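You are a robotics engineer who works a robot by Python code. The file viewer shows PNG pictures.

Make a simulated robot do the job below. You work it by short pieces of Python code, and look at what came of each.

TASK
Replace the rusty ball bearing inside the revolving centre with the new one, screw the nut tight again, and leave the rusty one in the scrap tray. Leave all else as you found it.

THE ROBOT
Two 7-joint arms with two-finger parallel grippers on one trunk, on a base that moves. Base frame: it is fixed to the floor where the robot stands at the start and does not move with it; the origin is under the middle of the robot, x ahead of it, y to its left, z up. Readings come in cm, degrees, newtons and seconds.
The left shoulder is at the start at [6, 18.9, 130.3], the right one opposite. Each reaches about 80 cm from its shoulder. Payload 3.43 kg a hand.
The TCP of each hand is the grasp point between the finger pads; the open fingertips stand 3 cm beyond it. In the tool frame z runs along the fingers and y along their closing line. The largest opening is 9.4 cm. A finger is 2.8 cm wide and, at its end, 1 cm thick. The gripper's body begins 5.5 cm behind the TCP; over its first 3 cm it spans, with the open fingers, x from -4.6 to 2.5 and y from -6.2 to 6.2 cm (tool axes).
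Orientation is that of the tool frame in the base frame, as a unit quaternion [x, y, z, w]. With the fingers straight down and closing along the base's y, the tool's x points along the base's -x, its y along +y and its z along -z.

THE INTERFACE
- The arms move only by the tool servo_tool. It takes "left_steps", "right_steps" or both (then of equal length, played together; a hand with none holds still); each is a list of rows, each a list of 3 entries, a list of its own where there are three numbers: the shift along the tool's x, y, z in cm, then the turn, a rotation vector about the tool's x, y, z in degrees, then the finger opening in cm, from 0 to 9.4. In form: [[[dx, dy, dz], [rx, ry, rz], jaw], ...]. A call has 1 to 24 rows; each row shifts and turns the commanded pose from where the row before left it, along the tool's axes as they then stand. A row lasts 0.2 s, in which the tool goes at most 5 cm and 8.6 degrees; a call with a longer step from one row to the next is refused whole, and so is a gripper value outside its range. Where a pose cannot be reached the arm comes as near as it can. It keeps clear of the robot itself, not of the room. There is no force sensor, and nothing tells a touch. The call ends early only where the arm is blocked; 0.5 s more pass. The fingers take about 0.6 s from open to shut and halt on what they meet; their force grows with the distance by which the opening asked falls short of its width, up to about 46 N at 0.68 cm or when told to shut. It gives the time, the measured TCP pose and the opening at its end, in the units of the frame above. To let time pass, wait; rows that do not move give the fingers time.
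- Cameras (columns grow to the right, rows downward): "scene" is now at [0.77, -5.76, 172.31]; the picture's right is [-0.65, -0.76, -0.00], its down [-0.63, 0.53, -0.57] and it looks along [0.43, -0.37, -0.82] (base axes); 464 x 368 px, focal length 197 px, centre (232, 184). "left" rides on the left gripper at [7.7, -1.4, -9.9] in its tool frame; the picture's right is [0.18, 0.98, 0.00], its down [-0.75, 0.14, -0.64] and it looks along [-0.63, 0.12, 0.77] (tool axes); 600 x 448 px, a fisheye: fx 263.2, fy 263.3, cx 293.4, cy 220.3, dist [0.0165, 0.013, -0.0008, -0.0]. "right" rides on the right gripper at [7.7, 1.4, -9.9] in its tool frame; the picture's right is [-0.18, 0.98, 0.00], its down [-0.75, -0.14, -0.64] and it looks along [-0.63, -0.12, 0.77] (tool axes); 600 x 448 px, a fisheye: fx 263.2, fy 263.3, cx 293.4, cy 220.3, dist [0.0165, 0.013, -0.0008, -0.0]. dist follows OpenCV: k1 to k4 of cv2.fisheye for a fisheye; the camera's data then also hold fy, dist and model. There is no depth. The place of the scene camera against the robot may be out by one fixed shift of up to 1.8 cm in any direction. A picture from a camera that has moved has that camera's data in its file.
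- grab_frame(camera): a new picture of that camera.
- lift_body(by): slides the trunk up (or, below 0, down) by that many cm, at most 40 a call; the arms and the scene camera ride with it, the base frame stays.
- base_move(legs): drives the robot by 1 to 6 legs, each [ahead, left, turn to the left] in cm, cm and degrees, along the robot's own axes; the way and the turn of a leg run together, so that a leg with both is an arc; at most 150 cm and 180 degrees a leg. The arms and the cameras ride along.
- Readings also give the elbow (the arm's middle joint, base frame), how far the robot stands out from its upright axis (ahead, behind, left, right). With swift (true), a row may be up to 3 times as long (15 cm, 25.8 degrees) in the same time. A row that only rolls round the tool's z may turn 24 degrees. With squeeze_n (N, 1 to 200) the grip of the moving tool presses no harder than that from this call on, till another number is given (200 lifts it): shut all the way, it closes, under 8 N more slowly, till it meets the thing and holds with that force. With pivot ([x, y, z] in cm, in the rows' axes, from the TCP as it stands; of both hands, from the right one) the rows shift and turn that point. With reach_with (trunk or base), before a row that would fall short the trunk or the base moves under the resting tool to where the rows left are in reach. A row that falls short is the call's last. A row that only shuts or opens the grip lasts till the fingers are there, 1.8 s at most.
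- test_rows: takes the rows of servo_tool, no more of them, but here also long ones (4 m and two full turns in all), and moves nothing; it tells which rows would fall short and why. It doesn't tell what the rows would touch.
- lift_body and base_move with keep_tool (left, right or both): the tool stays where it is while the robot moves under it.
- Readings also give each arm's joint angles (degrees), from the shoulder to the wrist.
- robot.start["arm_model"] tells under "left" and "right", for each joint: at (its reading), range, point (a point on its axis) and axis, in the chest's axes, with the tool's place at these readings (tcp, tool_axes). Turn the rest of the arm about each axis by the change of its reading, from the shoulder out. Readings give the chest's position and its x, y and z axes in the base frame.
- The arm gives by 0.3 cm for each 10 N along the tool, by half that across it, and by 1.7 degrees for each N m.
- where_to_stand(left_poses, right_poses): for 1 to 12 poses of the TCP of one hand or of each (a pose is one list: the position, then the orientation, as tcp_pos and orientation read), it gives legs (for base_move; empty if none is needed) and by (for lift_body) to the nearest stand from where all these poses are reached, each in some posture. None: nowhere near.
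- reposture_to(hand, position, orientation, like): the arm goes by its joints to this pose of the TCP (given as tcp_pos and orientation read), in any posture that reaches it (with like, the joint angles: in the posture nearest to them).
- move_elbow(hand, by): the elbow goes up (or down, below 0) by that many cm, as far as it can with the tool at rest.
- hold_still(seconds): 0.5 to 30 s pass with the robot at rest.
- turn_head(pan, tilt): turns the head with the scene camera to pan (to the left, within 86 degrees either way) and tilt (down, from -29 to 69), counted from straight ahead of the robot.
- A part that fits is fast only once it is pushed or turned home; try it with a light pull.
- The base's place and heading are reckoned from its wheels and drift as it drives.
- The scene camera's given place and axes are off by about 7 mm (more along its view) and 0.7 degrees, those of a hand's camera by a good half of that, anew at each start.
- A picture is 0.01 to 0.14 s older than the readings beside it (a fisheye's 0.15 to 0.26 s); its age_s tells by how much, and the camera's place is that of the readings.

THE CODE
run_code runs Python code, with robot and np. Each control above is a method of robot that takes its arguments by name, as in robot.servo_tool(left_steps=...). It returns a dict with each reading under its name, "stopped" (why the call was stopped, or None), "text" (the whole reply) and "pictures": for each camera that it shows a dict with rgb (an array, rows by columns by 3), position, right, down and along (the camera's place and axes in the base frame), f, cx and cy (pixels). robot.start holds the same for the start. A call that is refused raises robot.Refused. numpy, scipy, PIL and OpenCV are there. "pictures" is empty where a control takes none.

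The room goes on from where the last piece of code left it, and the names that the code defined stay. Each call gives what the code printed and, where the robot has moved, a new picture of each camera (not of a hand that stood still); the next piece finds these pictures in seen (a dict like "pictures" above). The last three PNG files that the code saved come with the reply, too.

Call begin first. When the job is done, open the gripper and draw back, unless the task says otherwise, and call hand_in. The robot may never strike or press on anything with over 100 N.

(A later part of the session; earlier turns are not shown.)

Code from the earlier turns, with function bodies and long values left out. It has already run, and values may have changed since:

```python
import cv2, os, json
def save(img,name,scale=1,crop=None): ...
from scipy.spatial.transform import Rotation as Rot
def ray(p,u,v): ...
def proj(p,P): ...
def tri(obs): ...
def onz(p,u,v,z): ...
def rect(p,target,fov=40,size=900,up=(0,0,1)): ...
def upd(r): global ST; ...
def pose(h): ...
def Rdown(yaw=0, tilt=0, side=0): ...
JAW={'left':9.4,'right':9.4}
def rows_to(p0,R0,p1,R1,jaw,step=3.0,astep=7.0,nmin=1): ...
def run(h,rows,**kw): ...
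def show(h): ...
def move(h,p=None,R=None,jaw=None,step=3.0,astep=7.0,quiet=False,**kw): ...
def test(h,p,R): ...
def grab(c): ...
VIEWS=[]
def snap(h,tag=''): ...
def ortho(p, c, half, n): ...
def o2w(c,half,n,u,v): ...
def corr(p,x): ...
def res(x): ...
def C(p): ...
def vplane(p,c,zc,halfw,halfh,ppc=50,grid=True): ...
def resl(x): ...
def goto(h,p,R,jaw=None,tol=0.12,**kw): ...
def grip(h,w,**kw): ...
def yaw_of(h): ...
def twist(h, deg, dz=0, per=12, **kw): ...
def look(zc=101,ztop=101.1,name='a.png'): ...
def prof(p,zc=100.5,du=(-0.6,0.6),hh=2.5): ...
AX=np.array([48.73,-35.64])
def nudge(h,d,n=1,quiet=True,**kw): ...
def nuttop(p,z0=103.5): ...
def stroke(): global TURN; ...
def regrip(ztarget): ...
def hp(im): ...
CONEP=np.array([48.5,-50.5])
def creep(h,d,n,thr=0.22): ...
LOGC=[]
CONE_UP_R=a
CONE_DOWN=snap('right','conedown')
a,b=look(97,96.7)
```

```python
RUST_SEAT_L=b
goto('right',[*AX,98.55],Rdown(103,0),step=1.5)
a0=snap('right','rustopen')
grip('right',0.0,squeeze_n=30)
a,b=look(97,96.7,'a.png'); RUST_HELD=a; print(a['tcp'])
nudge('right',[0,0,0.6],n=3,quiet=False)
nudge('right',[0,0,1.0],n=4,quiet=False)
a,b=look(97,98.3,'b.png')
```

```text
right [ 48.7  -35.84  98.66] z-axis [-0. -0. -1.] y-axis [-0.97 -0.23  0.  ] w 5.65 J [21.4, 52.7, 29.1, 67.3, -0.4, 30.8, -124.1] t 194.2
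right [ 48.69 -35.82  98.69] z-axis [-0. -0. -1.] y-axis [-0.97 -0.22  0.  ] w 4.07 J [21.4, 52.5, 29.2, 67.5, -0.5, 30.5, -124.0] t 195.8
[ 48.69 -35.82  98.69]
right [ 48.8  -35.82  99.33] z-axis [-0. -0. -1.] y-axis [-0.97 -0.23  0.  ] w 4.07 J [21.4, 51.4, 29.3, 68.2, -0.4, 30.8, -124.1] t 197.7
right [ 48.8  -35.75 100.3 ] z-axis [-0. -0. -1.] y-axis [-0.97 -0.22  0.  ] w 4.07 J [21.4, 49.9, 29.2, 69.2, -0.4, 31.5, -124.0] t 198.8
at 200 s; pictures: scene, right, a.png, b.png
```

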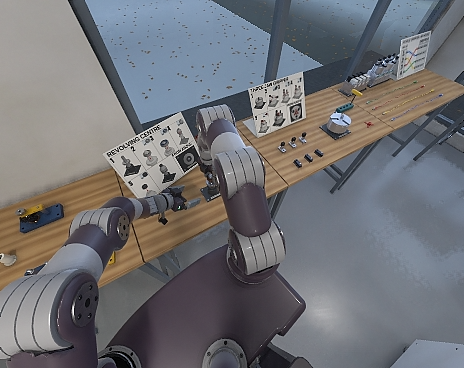

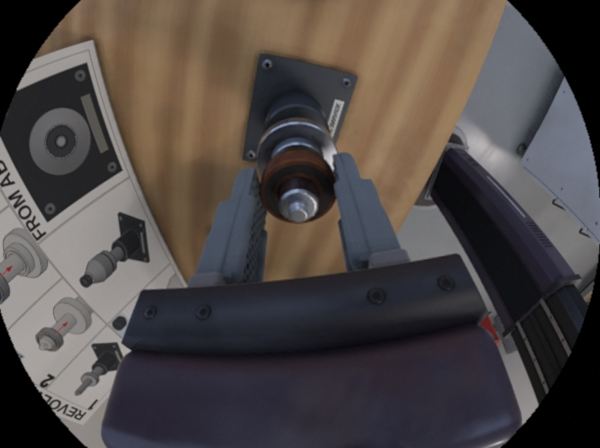

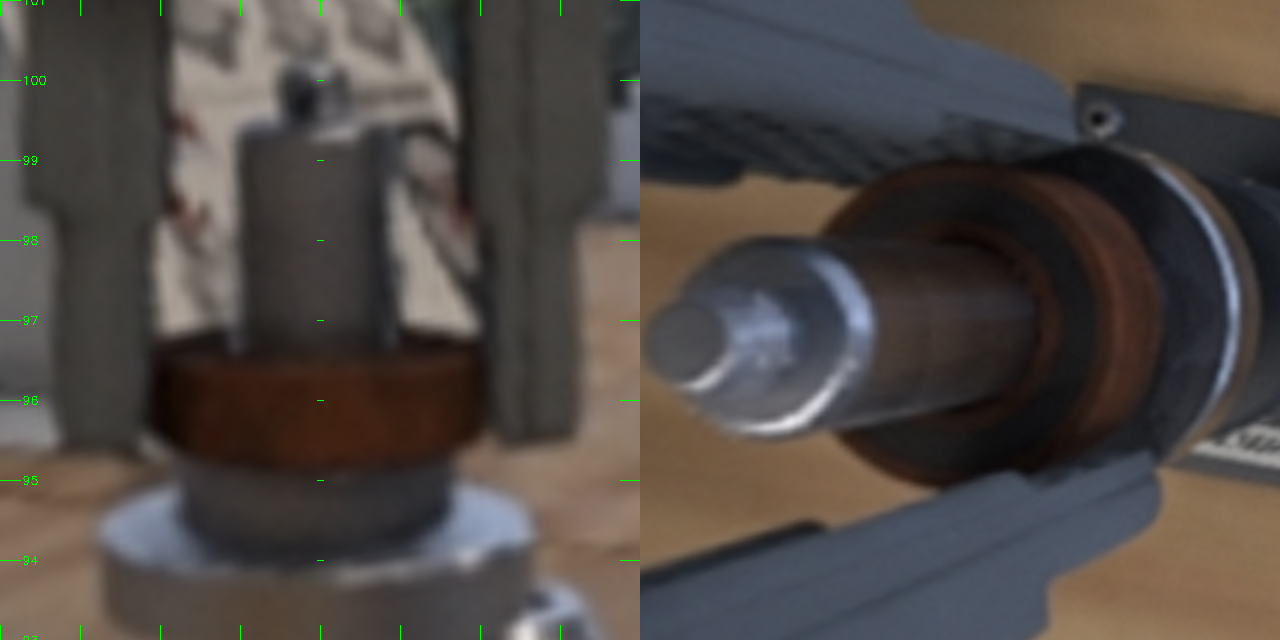

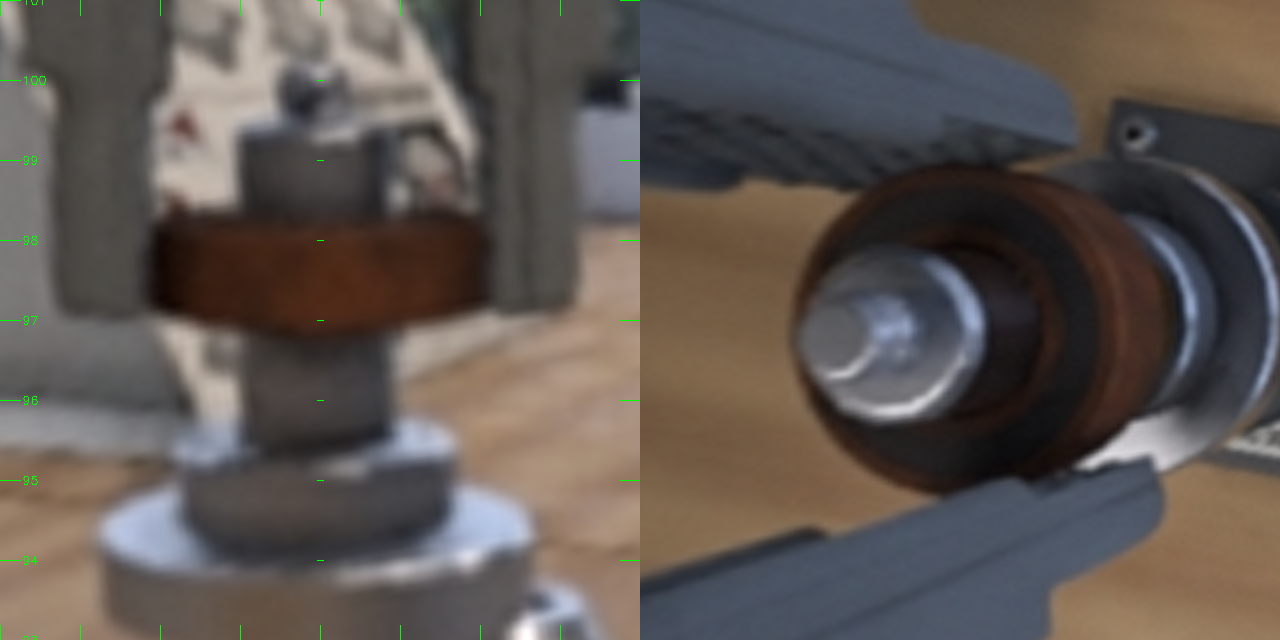

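```python
REFB=[]
for k in range(4):
    nudge('right',[0,0,1.0],n=3,quiet=False); REFB.append((snap('right','rustup'),snap('left','rustup')))
save(np.vstack([np.hstack([vplane(C(b),AX,100,3.5,3,60) for a,b in REFB[:3]]),np.hstack([cv2.resize(a['rgb'][120:240,230:370],(420,360),interpolation=cv2.INTER_CUBIC) for a,b in REFB[:3]])]),'a.png')
RUSTP=np.array([39.5,-44.5])
move('right',[*AX,107],Rdown(103,0))
move('right',[*AX,107],Rdown(0,0),astep=8)
move('right',[*RUSTP,106],Rdown(0,0))
goto('right',[*RUSTP,88.9],Rdown(0,0),step=2)
creep('right',-0.2,7)
```

```text
right [ 48.67 -35.75 101.23] z-axis [-0. -0. -1.] y-axis [-0.97 -0.22  0.  ] w 4.07 J [21.3, 48.5, 29.1, 70.0, -0.4, 32.1, -124.0] t 200.8
right [ 48.83 -35.84 102.34] z-axis [-0. -0. -1.] y-axis [-0.97 -0.23  0.  ] w 4.07 J [21.4, 47.2, 28.7, 70.7, -0.3, 33.3, -124.2] t 202.9
right [ 48.72 -35.81 103.32] z-axis [-0. -0. -1.] y-axis [-0.97 -0.23  0.  ] w 4.07 J [21.4, 45.6, 28.7, 71.6, -0.4, 33.9, -124.2] t 205.0
right [ 48.61 -35.87 104.15] z-axis [-0. -0. -1.] y-axis [-0.97 -0.22  0.  ] w 4.07 J [21.5, 44.4, 28.5, 72.2, -0.4, 34.7, -124.2] t 206.8
right [ 48.81 -35.55 107.01] z-axis [ 0.    0.01 -1.  ] y-axis [-0.97 -0.23 -0.01] w 4.07 J [21.3, 40.6, 27.7, 74.2, 0.5, 37.2, -124.8] t 208.6
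right [ 48.89 -35.82 107.08] z-axis [-0.   -0.01 -1.  ] y-axis [ 0.01  1.   -0.01] w 4.07 J [21.3, 40.5, 27.7, 74.1, -0.5, 37.4, -20.5] t 211.7
right [ 39.52 -44.36 105.89] z-axis [ 0. -0. -1.] y-axis [ 0.  1. -0.] w 4.07 J [37.4, 33.8, 33.2, 81.9, -0.1, 30.9, -37.1] t 213.2
right [ 39.53 -44.43  88.92] z-axis [ 0.  0. -1.] y-axis [0. 1. 0.] w 4.07 J [37.4, 62.0, 34.4, 63.7, 0.0, 19.6, -37.2] t 216.1
[(np.float64(88.91), np.float64(0.19)), (np.float64(88.54), np.float64(0.02)), (np.float64(88.41), np.float64(0.09)), (np.float64(88.11), np.float64(-0.01)), (np.float64(88.06), np.float64(0.14)), (np.float64(88.06), np.float64(0.34))]
right [ 39.48 -44.48  88.06] z-axis [ 0.  0. -1.] y-axis [0. 1. 0.] w 4.07 J [37.5, 64.2, 33.8, 62.0, 0.2, 19.8, -37.4] t 219.0
at 219 s; pictures: scene, right, a.png
```

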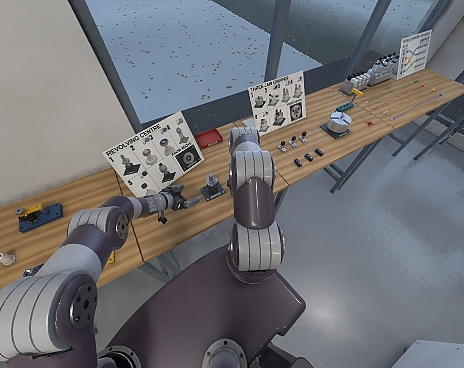

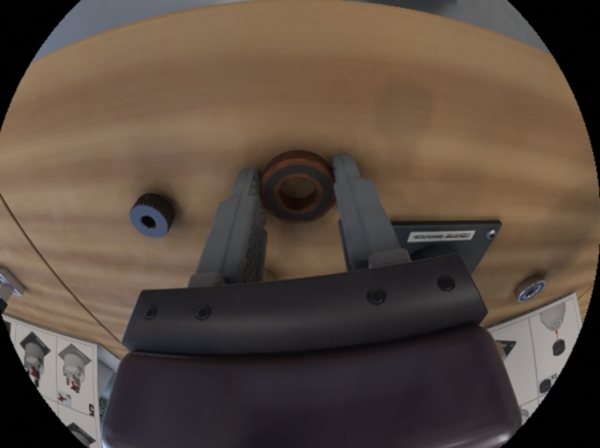

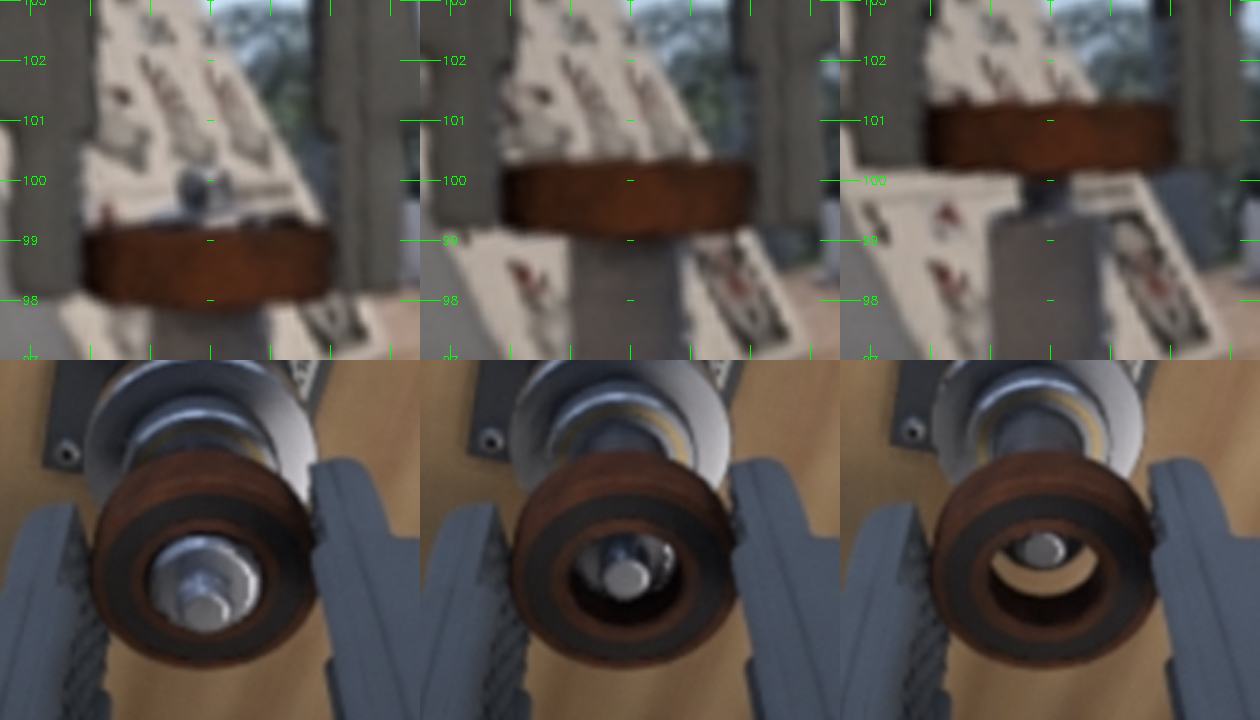

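```python
nudge('right',[0,0,0.3])
RUST_BENCH=snap('right','rustbench')
grip('right',5.6)
move('right',[*RUSTP,108],Rdown(0,0),step=2.5)
LOBS=pose('left')
move('left',[42,-2,108],Rdown(-70,45))
NEWP=np.array([57.6,-19.35])
move('right',[*NEWP,108],Rdown(0,0))
goto('right',[*NEWP,93],Rdown(0,0),step=2.5)
a=snap('right','newhover')
save(ortho(C(a),[*NEWP,86.23],4,640),'a.png')
```

```text
right [ 39.49 -44.76  88.02] z-axis [ 0.  0. -1.] y-axis [0. 1. 0.] w 5.59 J [37.5, 64.3, 33.8, 62.0, 0.2, 19.9, -37.5] t 220.5
right [ 39.28 -44.15 108.21] z-axis [ 0. -0. -1.] y-axis [ 0.  1. -0.] w 5.59 J [37.3, 28.9, 33.7, 83.2, 0.1, 33.8, -37.2] t 222.6
left [ 42.15  -1.99 107.94] z-axis [ 0.24 -0.67 -0.7 ] y-axis [0.94 0.34 0.  ] w 9.39 J [-12.7, 7.3, 71.5, 79.0, -81.2, -37.3, 31.4] t 224.5
right [ 57.9  -19.43 107.94] z-axis [ 0. -0. -1.] y-axis [ 0.  1. -0.] w 5.59 J [0.5, 49.5, 21.4, 57.7, -0.1, 51.1, -0.2] t 227.9
right [ 57.59 -19.29  93.07] z-axis [ 0. -0. -1.] y-axis [0. 1. 0.] w 5.59 J [0.4, 70.6, 21.6, 46.3, 0.0, 41.2, -0.3] t 231.4
at 232 s; pictures: scene, right, left, a.png
```

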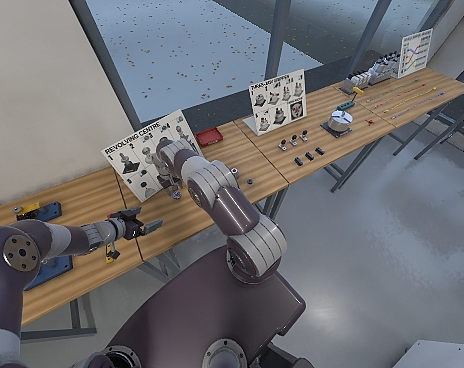

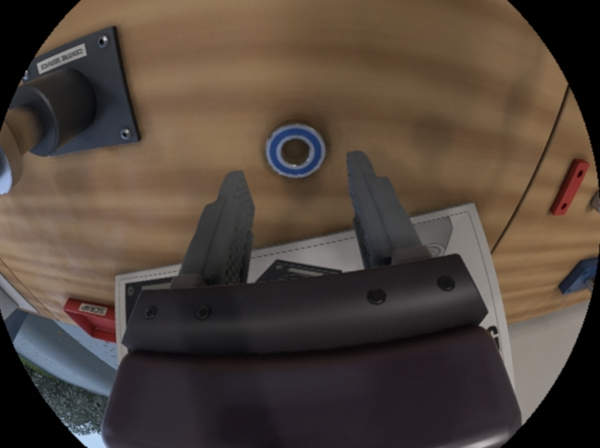

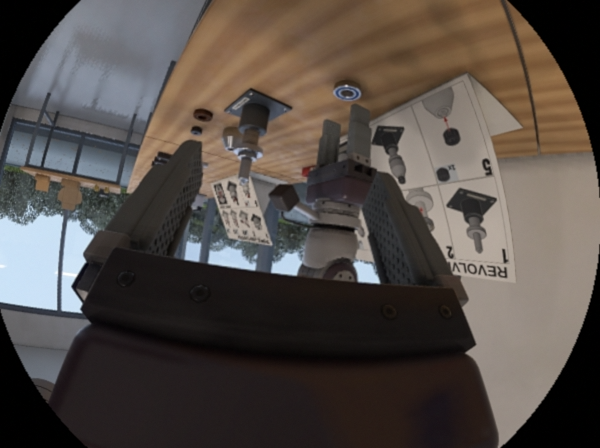

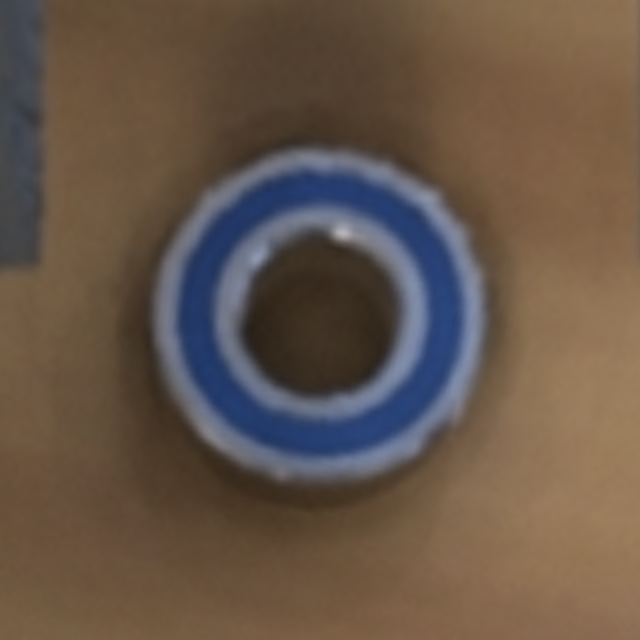

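```python
NEWP=np.array([57.68,-19.36])
move('right',[*NEWP,89.2],Rdown(0,0),step=1.5)
goto('right',[*NEWP,88.25],Rdown(0,0),step=0.5,tol=0.15)
a0=snap('right','newopen')
grip('right',0.0,squeeze_n=30)
a1=snap('right','newheld0')
nudge('right',[0,0,3],n=4,quiet=False)
a=snap('right','newheld')
def crop(p,box=(240,135,360,245),sc=4):
    x0,y0,x1,y1=box; return cv2.resize(p['rgb'][y0:y1,x0:x1],None,fx=sc,fy=sc,interpolation=cv2.INTER_CUBIC)
save(np.vstack([np.hstack([crop(a0),crop(a1)]),np.hstack([crop(a),crop(REFB[3][0])])]),'a.png')
```

```text
right [ 57.78 -19.42  89.25] z-axis [-0.  0. -1.] y-axis [-0.01  1.    0.  ] w 5.59 J [0.6, 79.7, 18.4, 39.9, 0.0, 42.0, -1.0] t 232.9
right [ 57.73 -19.35  88.29] z-axis [-0.  0. -1.] y-axis [0. 1. 0.] w 5.59 J [0.5, 82.4, 17.3, 38.1, 0.1, 42.3, -0.4] t 234.4
right [ 57.75 -19.36  88.31] z-axis [-0.  0. -1.] y-axis [-0.  1.  0.] w 3.98 J [0.6, 82.7, 17.0, 37.8, 0.1, 42.8, -0.8] t 235.9
right [ 57.67 -19.39  91.26] z-axis [-0.01  0.   -1.  ] y-axis [-0.  1.  0.] w 3.98 J [0.6, 75.3, 19.7, 43.0, 0.1, 42.2, -0.9] t 237.6
at 238 s; pictures: scene, right, a.png
```

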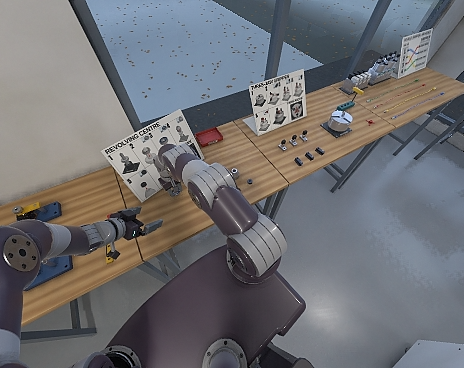

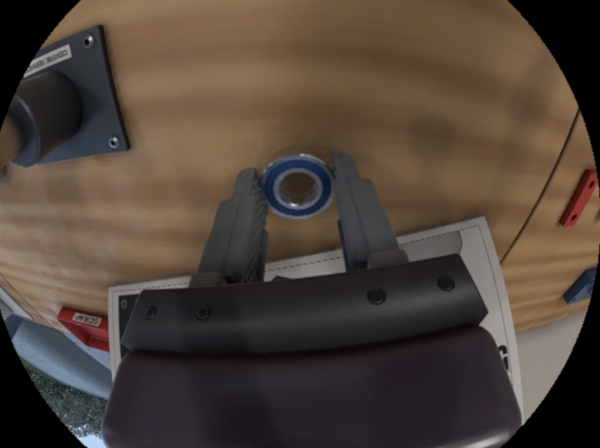

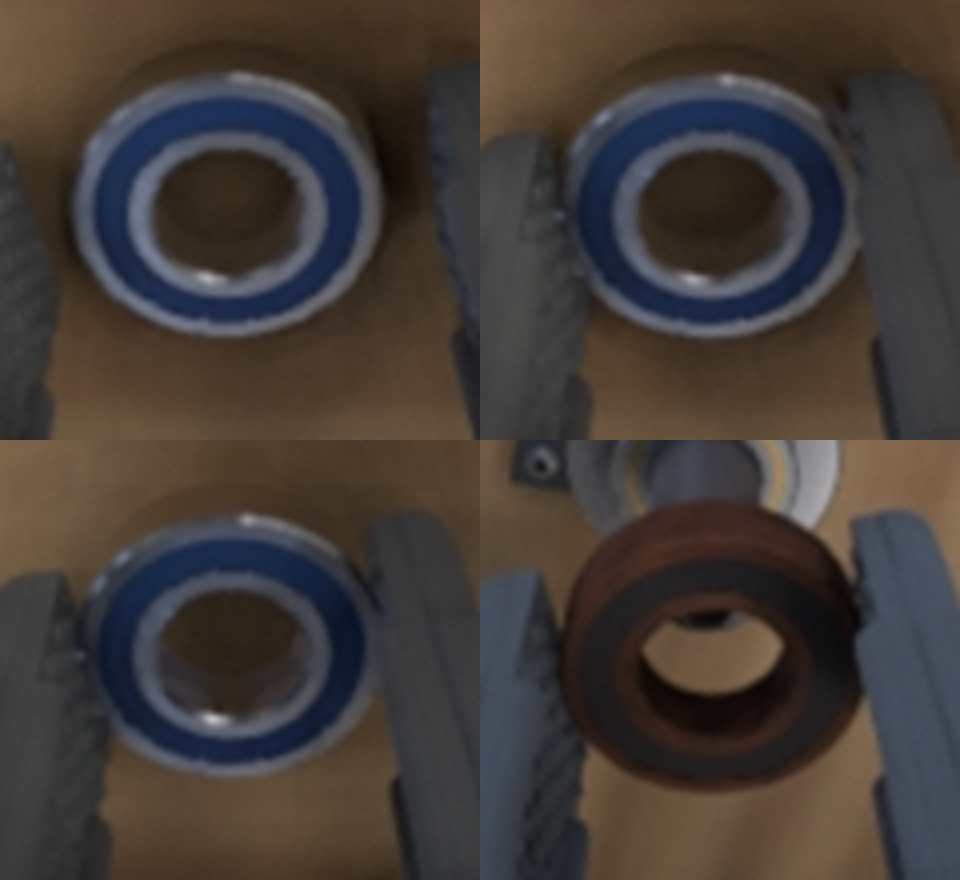

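```python
NEW_HELD=a
RV=[p for p in VIEWS if p['hand']=='right']
cp=np.mean([p['R'].inv().apply(C(p)['position']-p['tcp']) for p in RV],0)
cR=Rot.from_matrix([p['R'].inv().as_matrix()@np.stack([C(p)['right'],C(p)['down'],C(p)['along']],1) for p in RV]).mean().as_matrix()
print(cp)
def T(p):
    q=dict(p); q['position']=cp; q['right'],q['down'],q['along']=cR[:,0],cR[:,1],cR[:,2]; return q
def tortho(p,z,half=3,n=480,circ=(),c=(0,0)):
    # tool frame; image right = +y, image down = -x
    a=(np.arange(n)-(n-1)/2)*2*half/n; uu,vv=np.meshgrid(a,a)
    P=np.stack([-vv,uu,np.full_like(uu,z)],-1)
    m=proj(T(p),P.reshape(-1,3)).reshape(n,n,2).astype(np.float32)
    im=cv2.remap(p['rgb'],m[...,0],m[...,1],cv2.INTER_CUBIC).copy()
    k=n/2/half; cc=(int(round(((n-1)/2+c[1]*k)*8)),int(round(((n-1)/2-c[0]*k)*8)))
    for r in circ: cv2.circle(im,cc,int(r*k*8),(0,255,0),1,cv2.LINE_AA,3)
    if circ: cv2.circle(im,cc,12,(0,255,0),-1,cv2.LINE_AA,3)
    return im
move('right',[*NEWP,107],Rdown(0,0),step=2.5)
move('right',[*AX,107],Rdown(0,0))
move('right',[*AX,107],Rdown(103,0),astep=8)
move('left',*LOBS)
goto('right',[48.74,-35.74,104.5],Rdown(103,0),step=1)
a=snap('right','newover'); b=snap('left','newover')
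ra=REFB[3][0]
save(np.vstack([np.hstack([tortho(a,2.07,circ=(1.0,2.1)),tortho(ra,1.83,circ=(1.0,2.1)),tortho(REFB[0][0],1.83,circ=(1.0,2.1))]),
  np.hstack([crop(a,(240,125,360,245)),crop(ra,(240,125,360,245)),vplane(C(b),AX,100,3,3,80)])]),'a.png')
print(a['tcp'],ra['tcp'])
```

```text
[ 7.67  1.2  -9.72]
right [ 57.62 -19.29 106.94] z-axis [ 0.  0. -1.] y-axis [0. 1. 0.] w 3.98 J [0.5, 50.2, 21.7, 58.2, 0.2, 49.8, -0.3] t 240.1
right [ 48.66 -35.63 107.03] z-axis [ 0.   -0.01 -1.  ] y-axis [-0.    1.   -0.01] w 3.98 J [21.3, 37.0, 30.0, 73.2, -0.4, 39.4, -21.3] t 242.1
right [ 48.9  -35.78 106.96] z-axis [-0.  0. -1.] y-axis [-0.97 -0.22  0.  ] w 3.98 J [21.6, 37.9, 29.3, 72.5, 0.2, 40.2, -124.5] t 245.1
left [ 45.48 -20.64 100.8 ] z-axis [ 0.13 -0.77 -0.62] y-axis [ 0.98  0.17 -0.  ] w 9.39 J [-32.6, 44.8, 54.8, 48.6, -78.0, -36.2, 41.1] t 247.0
right [ 48.76 -35.65 104.61] z-axis [-0.  0. -1.] y-axis [-0.97 -0.23  0.  ] w 3.98 J [21.4, 39.3, 29.9, 72.1, 0.3, 38.9, -124.8] t 249.9
[ 48.75 -35.64 104.62] [ 48.6  -35.86 104.17]
at 251 s; pictures: scene, right, left, a.png
```

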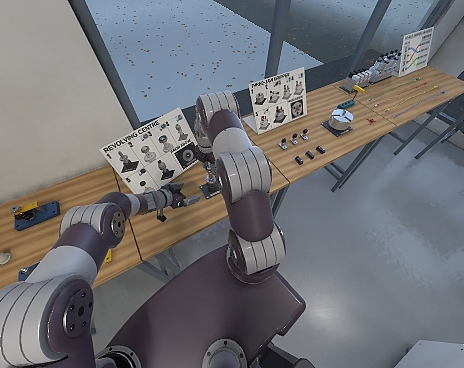

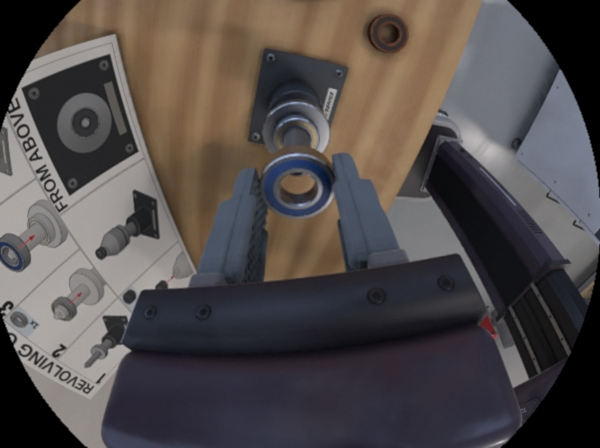

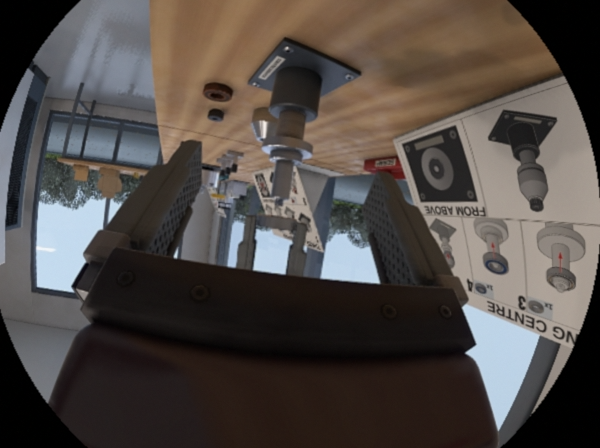

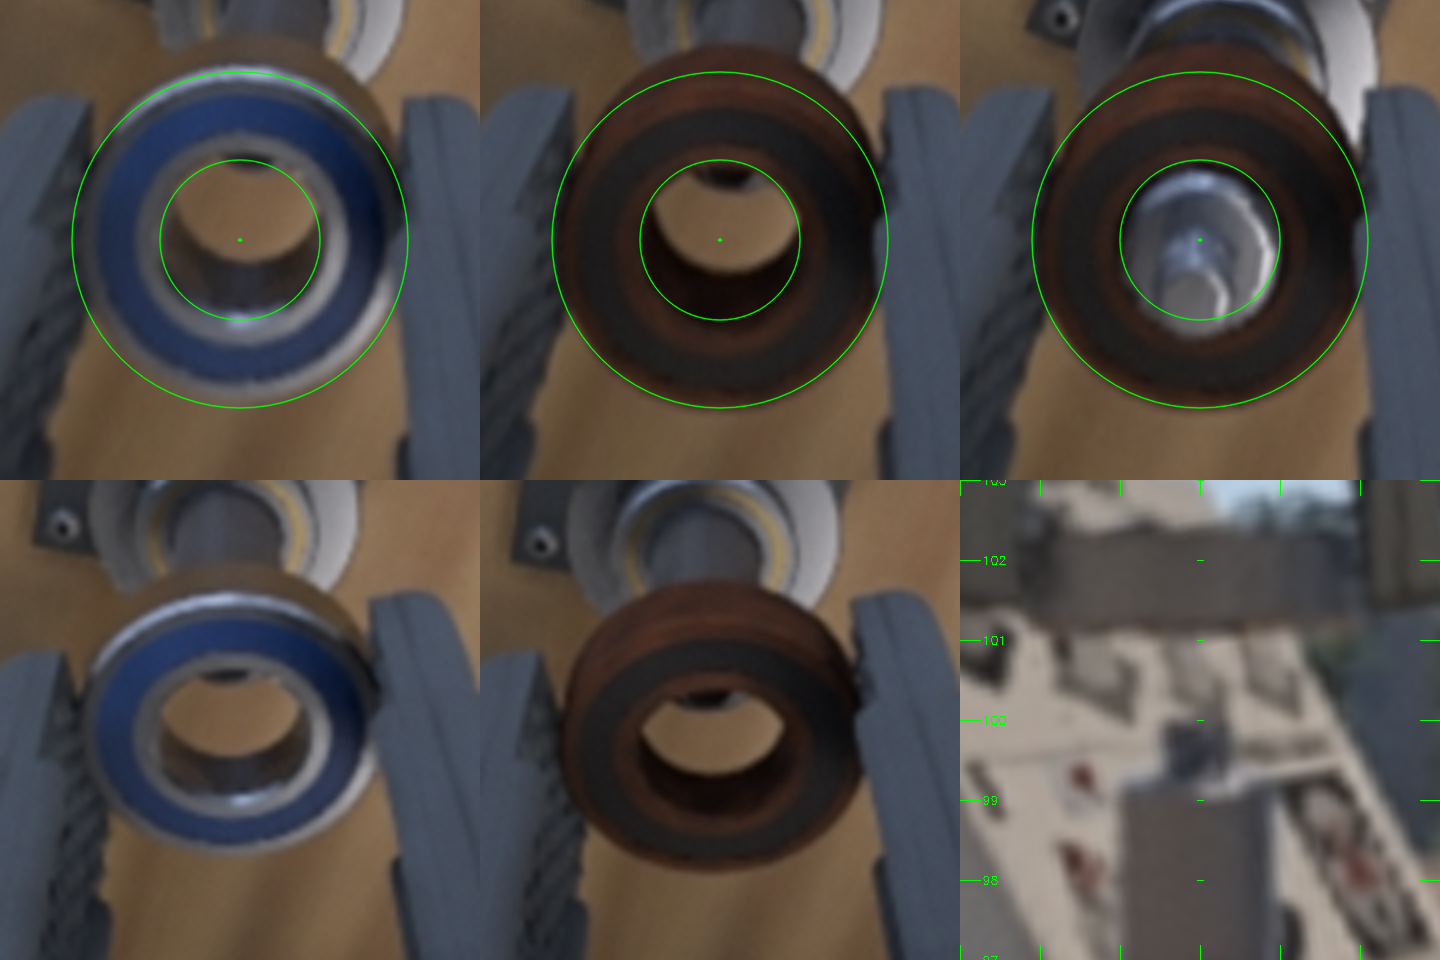

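```python
nudge('right',[0,0,-1.05],n=3,quiet=False)
a=snap('right','newover2'); b=snap('left','newover2')
nudge('right',[0,0,-0.6],n=3,quiet=False)
a2=snap('right','newover3'); b2=snap('left','newover3')
zs=100.35
save(np.vstack([np.hstack([tortho(a,a['tcp'][2]-zs,1.5,circ=(0.4,)),tortho(a2,a2['tcp'][2]-zs,1.5,circ=(0.4,)),vplane(C(b2),AX,100,3,3,80)]),
 np.hstack([tortho(REFB[2][0],103.28-zs,1.5,circ=(0.4,)),tortho(REFB[1][0],102.28-zs,1.5,circ=(0.4,)),tortho(REFB[0][0],101.28-zs,1.5,circ=(0.4,))])]),'a.png')
print(a['tcp'],a2['tcp'])
```

```text
right [ 48.8  -35.7  103.57] z-axis [-0.  0. -1.] y-axis [-0.97 -0.23  0.  ] w 3.98 J [21.5, 40.5, 30.4, 71.6, 0.3, 37.6, -124.8] t 251.8
right [ 48.7  -35.69 103.03] z-axis [-0.  0. -1.] y-axis [-0.97 -0.23  0.  ] w 3.98 J [21.5, 41.1, 30.5, 71.3, 0.3, 37.3, -124.8] t 253.6
[ 48.79 -35.7  103.58] [ 48.71 -35.69 103.03]
at 255 s; pictures: scene, right, a.png
```

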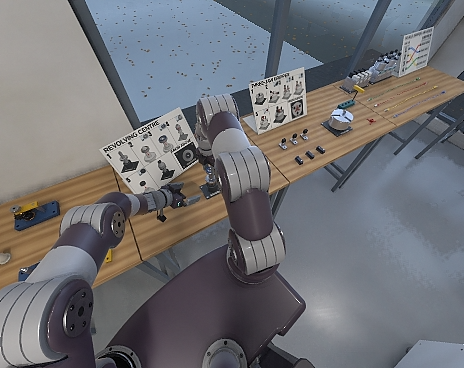

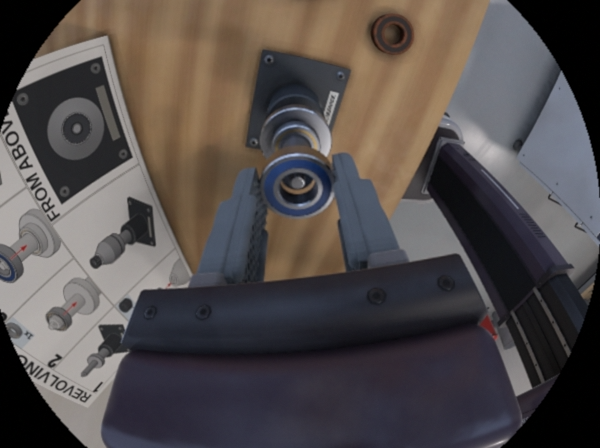

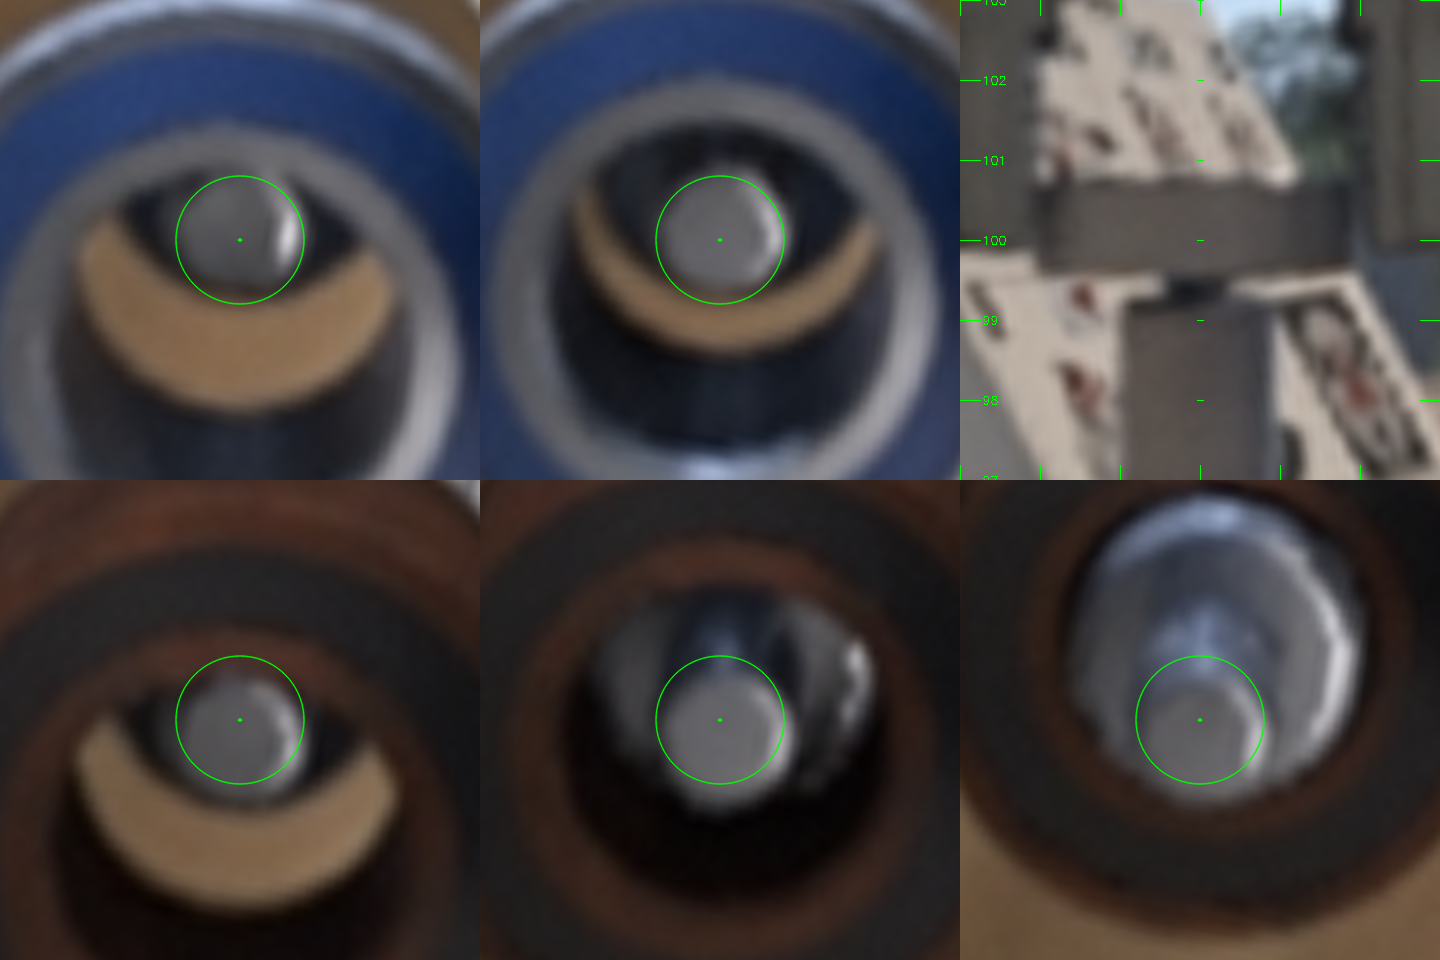

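```python
def creep(h,d,n,thr=0.25,z0=None):
    z0=pose(h)[0][2] if z0 is None else z0; out=[]
    for i in range(n):
        nudge(h,[0,0,d]); p=pose(h)[0]; lag=p[2]-(z0+d*(i+1)); out.append(f'({p[0]:.2f},{p[1]:.2f},{p[2]:.2f}) lag {lag:.2f}')
        if abs(lag)>thr: break
    print('\n'.join(out)); show(h); return lag
run('right',[[[0.05,0,0],[0,0,0],JAW['right']]])
creep('right',-0.25,7,z0=103.0)
a=snap('right'); b=snap('left')
save(np.hstack([tortho(a,2.07,circ=(1.0,2.1)),vplane(C(b),AX,98,3,3,80)]),'a.png')
```

```text
(48.82,-35.81,102.74) lag -0.01
(48.71,-35.69,102.67) lag 0.17
(48.79,-35.69,102.30) lag 0.05
(48.75,-35.59,102.13) lag 0.13
(48.75,-35.54,101.92) lag 0.17
(48.76,-35.65,101.62) lag 0.12
(48.69,-35.62,101.44) lag 0.19
right [ 48.69 -35.62 101.44] z-axis [-0.    0.01 -1.  ] y-axis [-0.97 -0.23  0.  ] w 3.98 J [21.6, 43.5, 30.8, 70.0, 0.7, 35.8, -125.3] t 259.0
at 260 s; pictures: scene, right, a.png
```

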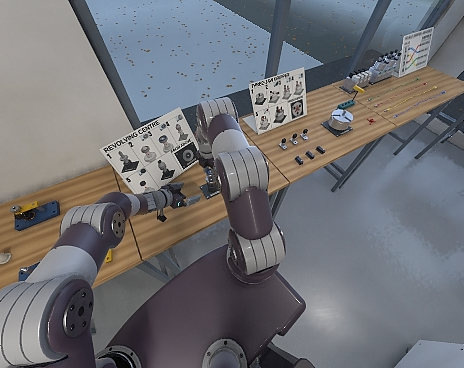

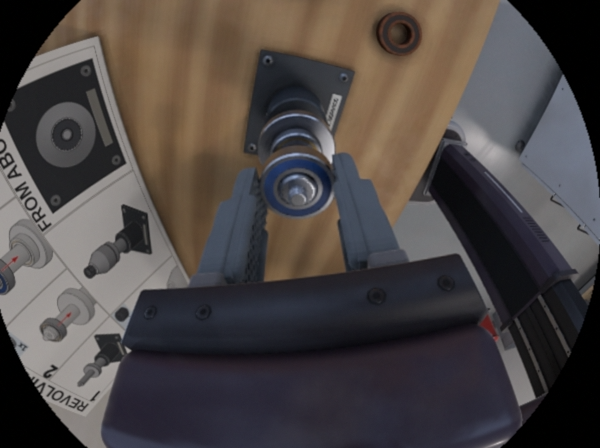

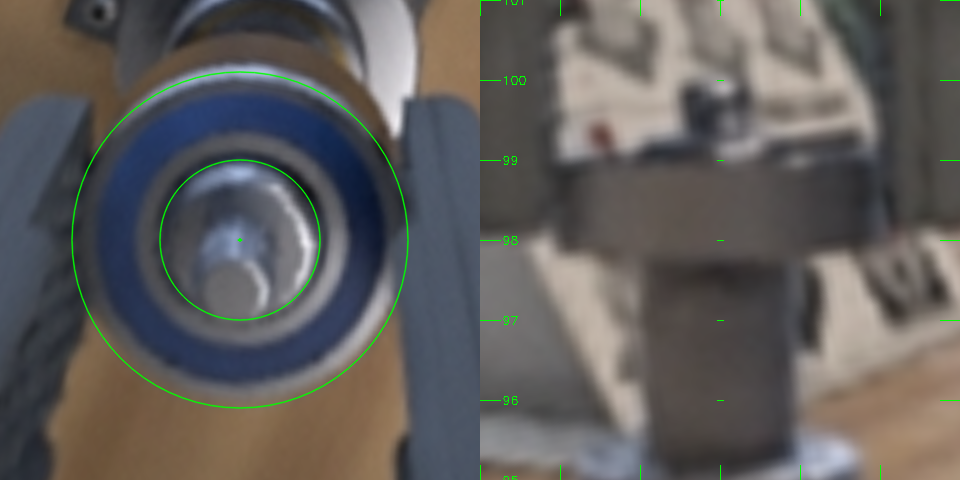

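```python
creep('right',-0.3,11,thr=0.33,z0=101.38)
a=snap('right'); b=snap('left')
save(np.hstack([tortho(a,2.07,circ=(1.0,2.1)),vplane(C(b),AX,97,3,3.75,64)[:480],vplane(C(RUST_SEAT_L),AX,97,3,3.75,64)[:480]]),'a.png')
```

```text
(48.74,-35.74,101.16) lag 0.08
(48.66,-35.55,100.78) lag 0.00
(48.67,-35.55,100.48) lag 0.00
(48.77,-35.62,100.09) lag -0.09
(48.76,-35.81,100.01) lag 0.13
(48.76,-35.59,99.60) lag 0.02
(48.70,-35.73,99.28) lag 0.00
(48.66,-35.72,99.03) lag 0.05
(48.84,-35.67,98.97) lag 0.29
(48.84,-35.68,98.95) lag 0.57
right [ 48.84 -35.68  98.95] z-axis [-0.  0. -1.] y-axis [-0.97 -0.23 -0.  ] w 3.98 J [21.5, 47.6, 31.1, 67.6, 0.3, 33.8, -124.9] t 265.0
at 266 s; pictures: scene, right, a.png
```

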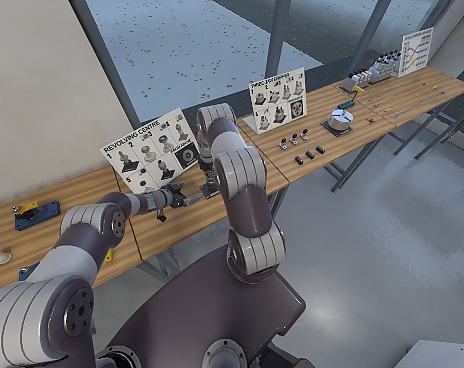

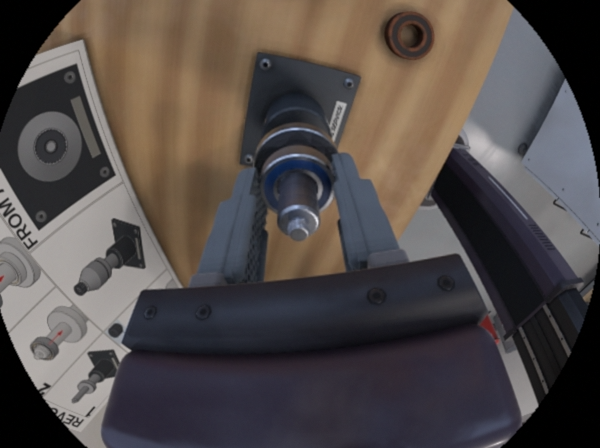

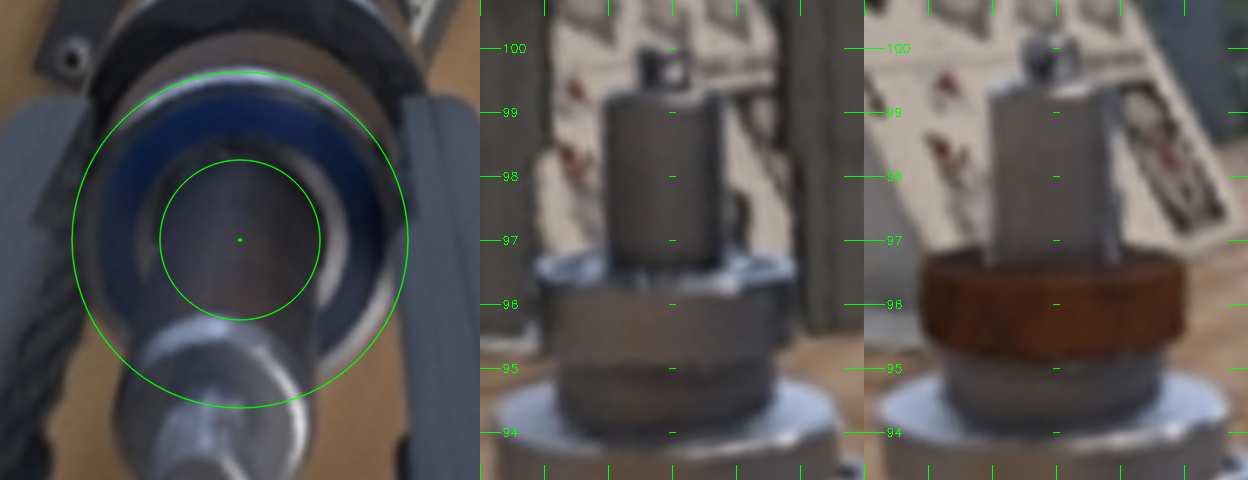

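```python
nudge('right',[0,0,0.5])
grip('right',5.8)
move('right',[*AX,107],Rdown(103,0),step=1.5)
a,b=look(97,96.7,'a.png')
move('right',[*AX,107],Rdown(0,0),astep=8,jaw=7.4)
move('right',[*CONEP,106],Rdown(0,0))
goto('right',[*CONEP,95],Rdown(0,0),step=2.5)
c=snap('right','conehover')
ZCT=85.03+5.05
def wortho(p,c,half=3,n=480,circ=()):
    im=ortho(C(p),c,half,n).copy(); k=n/2/half
    for r in circ: cv2.circle(im,(int((n-1)/2*8),)*2,int(r*k*8),(0,255,0),1,cv2.LINE_AA,3)
    return im
save(np.hstack([wortho(c,[*CONEP,ZCT],circ=(1,1.5)),wortho(CONE_DOWN,[*CONEP,ZCT],circ=(1,1.5)),tortho(CONE_UP_R,88.06-ZCT,circ=(1,1.5))]),'b.png')
```

```text
right [ 48.74 -35.8   98.84] z-axis [ 0.  0. -1.] y-axis [-0.97 -0.23 -0.  ] w 5.83 J [21.5, 46.9, 31.6, 68.3, 0.2, 33.0, -124.8] t 267.3
right [ 48.8  -35.42 106.77] z-axis [ 0.  0. -1.] y-axis [-0.97 -0.23 -0.  ] w 5.83 J [21.3, 36.1, 29.3, 73.8, 0.1, 40.4, -124.5] t 268.8
right [ 48.65 -35.78 107.28] z-axis [-0.01  0.   -1.  ] y-axis [0. 1. 0.] w 7.42 J [21.5, 36.5, 28.6, 73.4, -0.2, 42.0, -21.0] t 272.8
right [ 48.47 -50.42 106.06] z-axis [-0. -0. -1.] y-axis [ 0.  1. -0.] w 7.42 J [36.6, 53.5, 19.1, 54.9, -0.1, 52.2, -36.4] t 274.3
right [ 48.54 -50.5   95.01] z-axis [-0.01  0.   -1.  ] y-axis [0. 1. 0.] w 7.42 J [36.5, 70.1, 18.3, 45.4, -0.2, 46.3, -36.3] t 276.4
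at 277 s; pictures: scene, right, a.png, b.png
```

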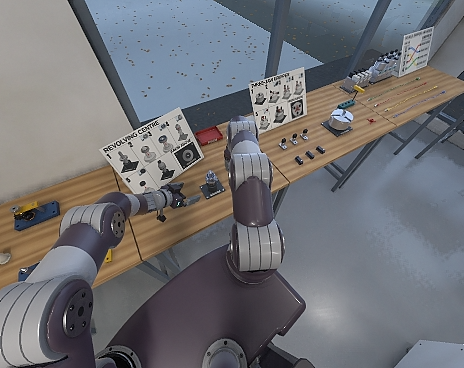

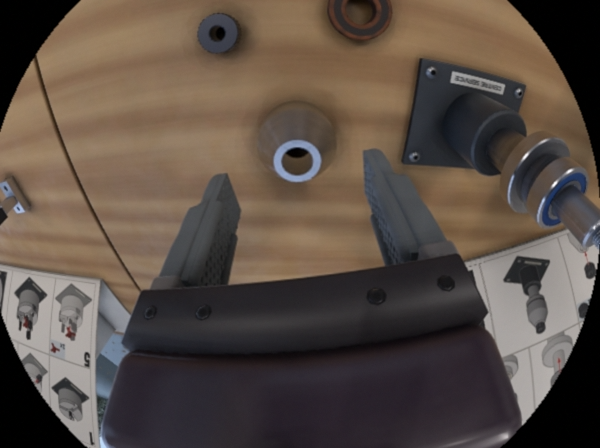

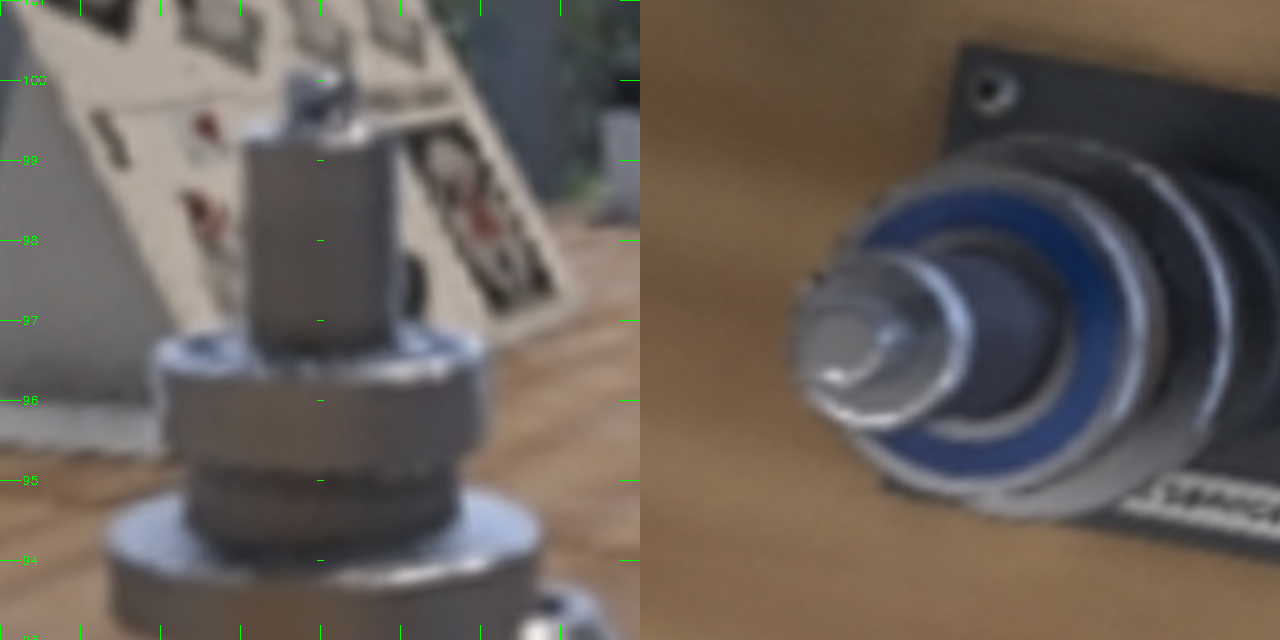

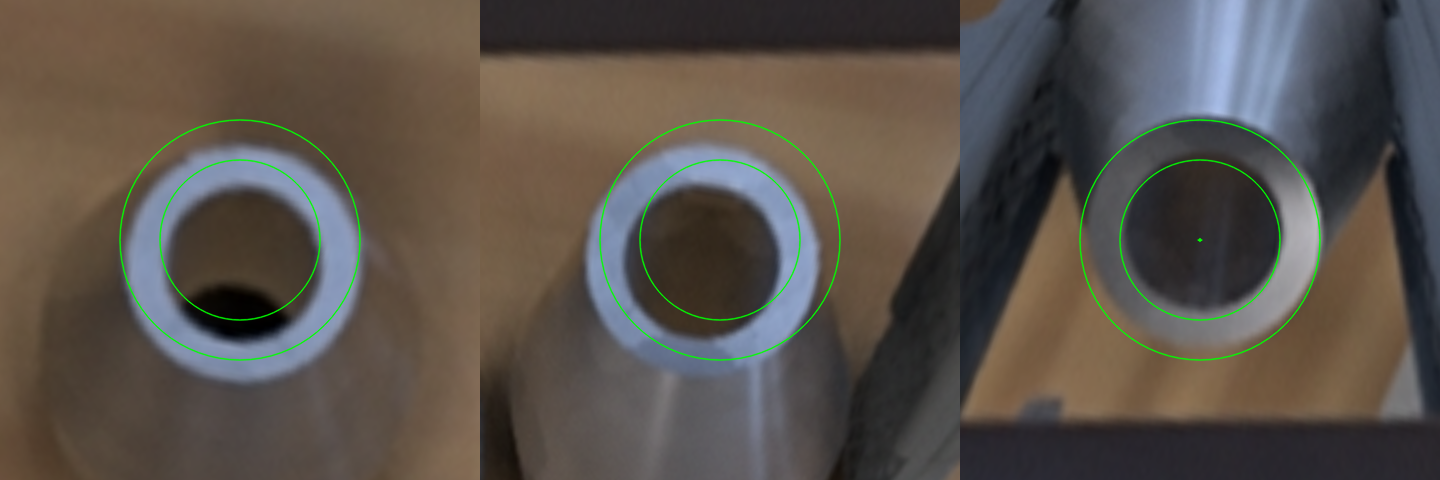

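```python
move('right',[48.42,-50.48,89.2],Rdown(0,0),step=1.5)
goto('right',[48.42,-50.48,88.22],Rdown(0,0),step=0.5,tol=0.15)
c0=snap('right','coneopen')
grip('right',0.0,squeeze_n=30)
c1=snap('right','conegrip')
nudge('right',[0,0,3],n=4,quiet=False)
c2=snap('right','conegrip2')
dzc=c1['tcp'][2]-88.06; print(dzc)
save(np.hstack([tortho(c0,88.06+dzc-ZCT,circ=(1,1.5)),tortho(c2,88.06+dzc-ZCT,circ=(1,1.5)),tortho(CONE_UP_R,88.06-ZCT,circ=(1,1.5))]),'b.png')
```

```text
right [ 48.41 -50.64  89.01] z-axis [-0.  0. -1.] y-axis [ 0.  1. -0.] w 7.42 J [36.7, 82.2, 15.1, 37.4, -0.2, 45.3, -36.4] t 278.0
right [ 48.43 -50.4   88.18] z-axis [-0.   -0.01 -1.  ] y-axis [ 0.    1.   -0.01] w 7.42 J [36.6, 83.6, 14.8, 36.5, -0.2, 44.6, -36.4] t 279.4
right [ 48.36 -50.51  88.06] z-axis [-0.  0. -1.] y-axis [ 0.  1. -0.] w 5.63 J [36.7, 84.1, 14.5, 36.2, -0.1, 45.2, -36.5] t 280.9
right [ 48.33 -50.54  91.28] z-axis [-0.  0. -1.] y-axis [ 0.  1. -0.] w 5.63 J [36.7, 76.3, 17.4, 41.7, -0.2, 44.4, -36.5] t 282.6
0.0
at 283 s; pictures: scene, right, b.png
```

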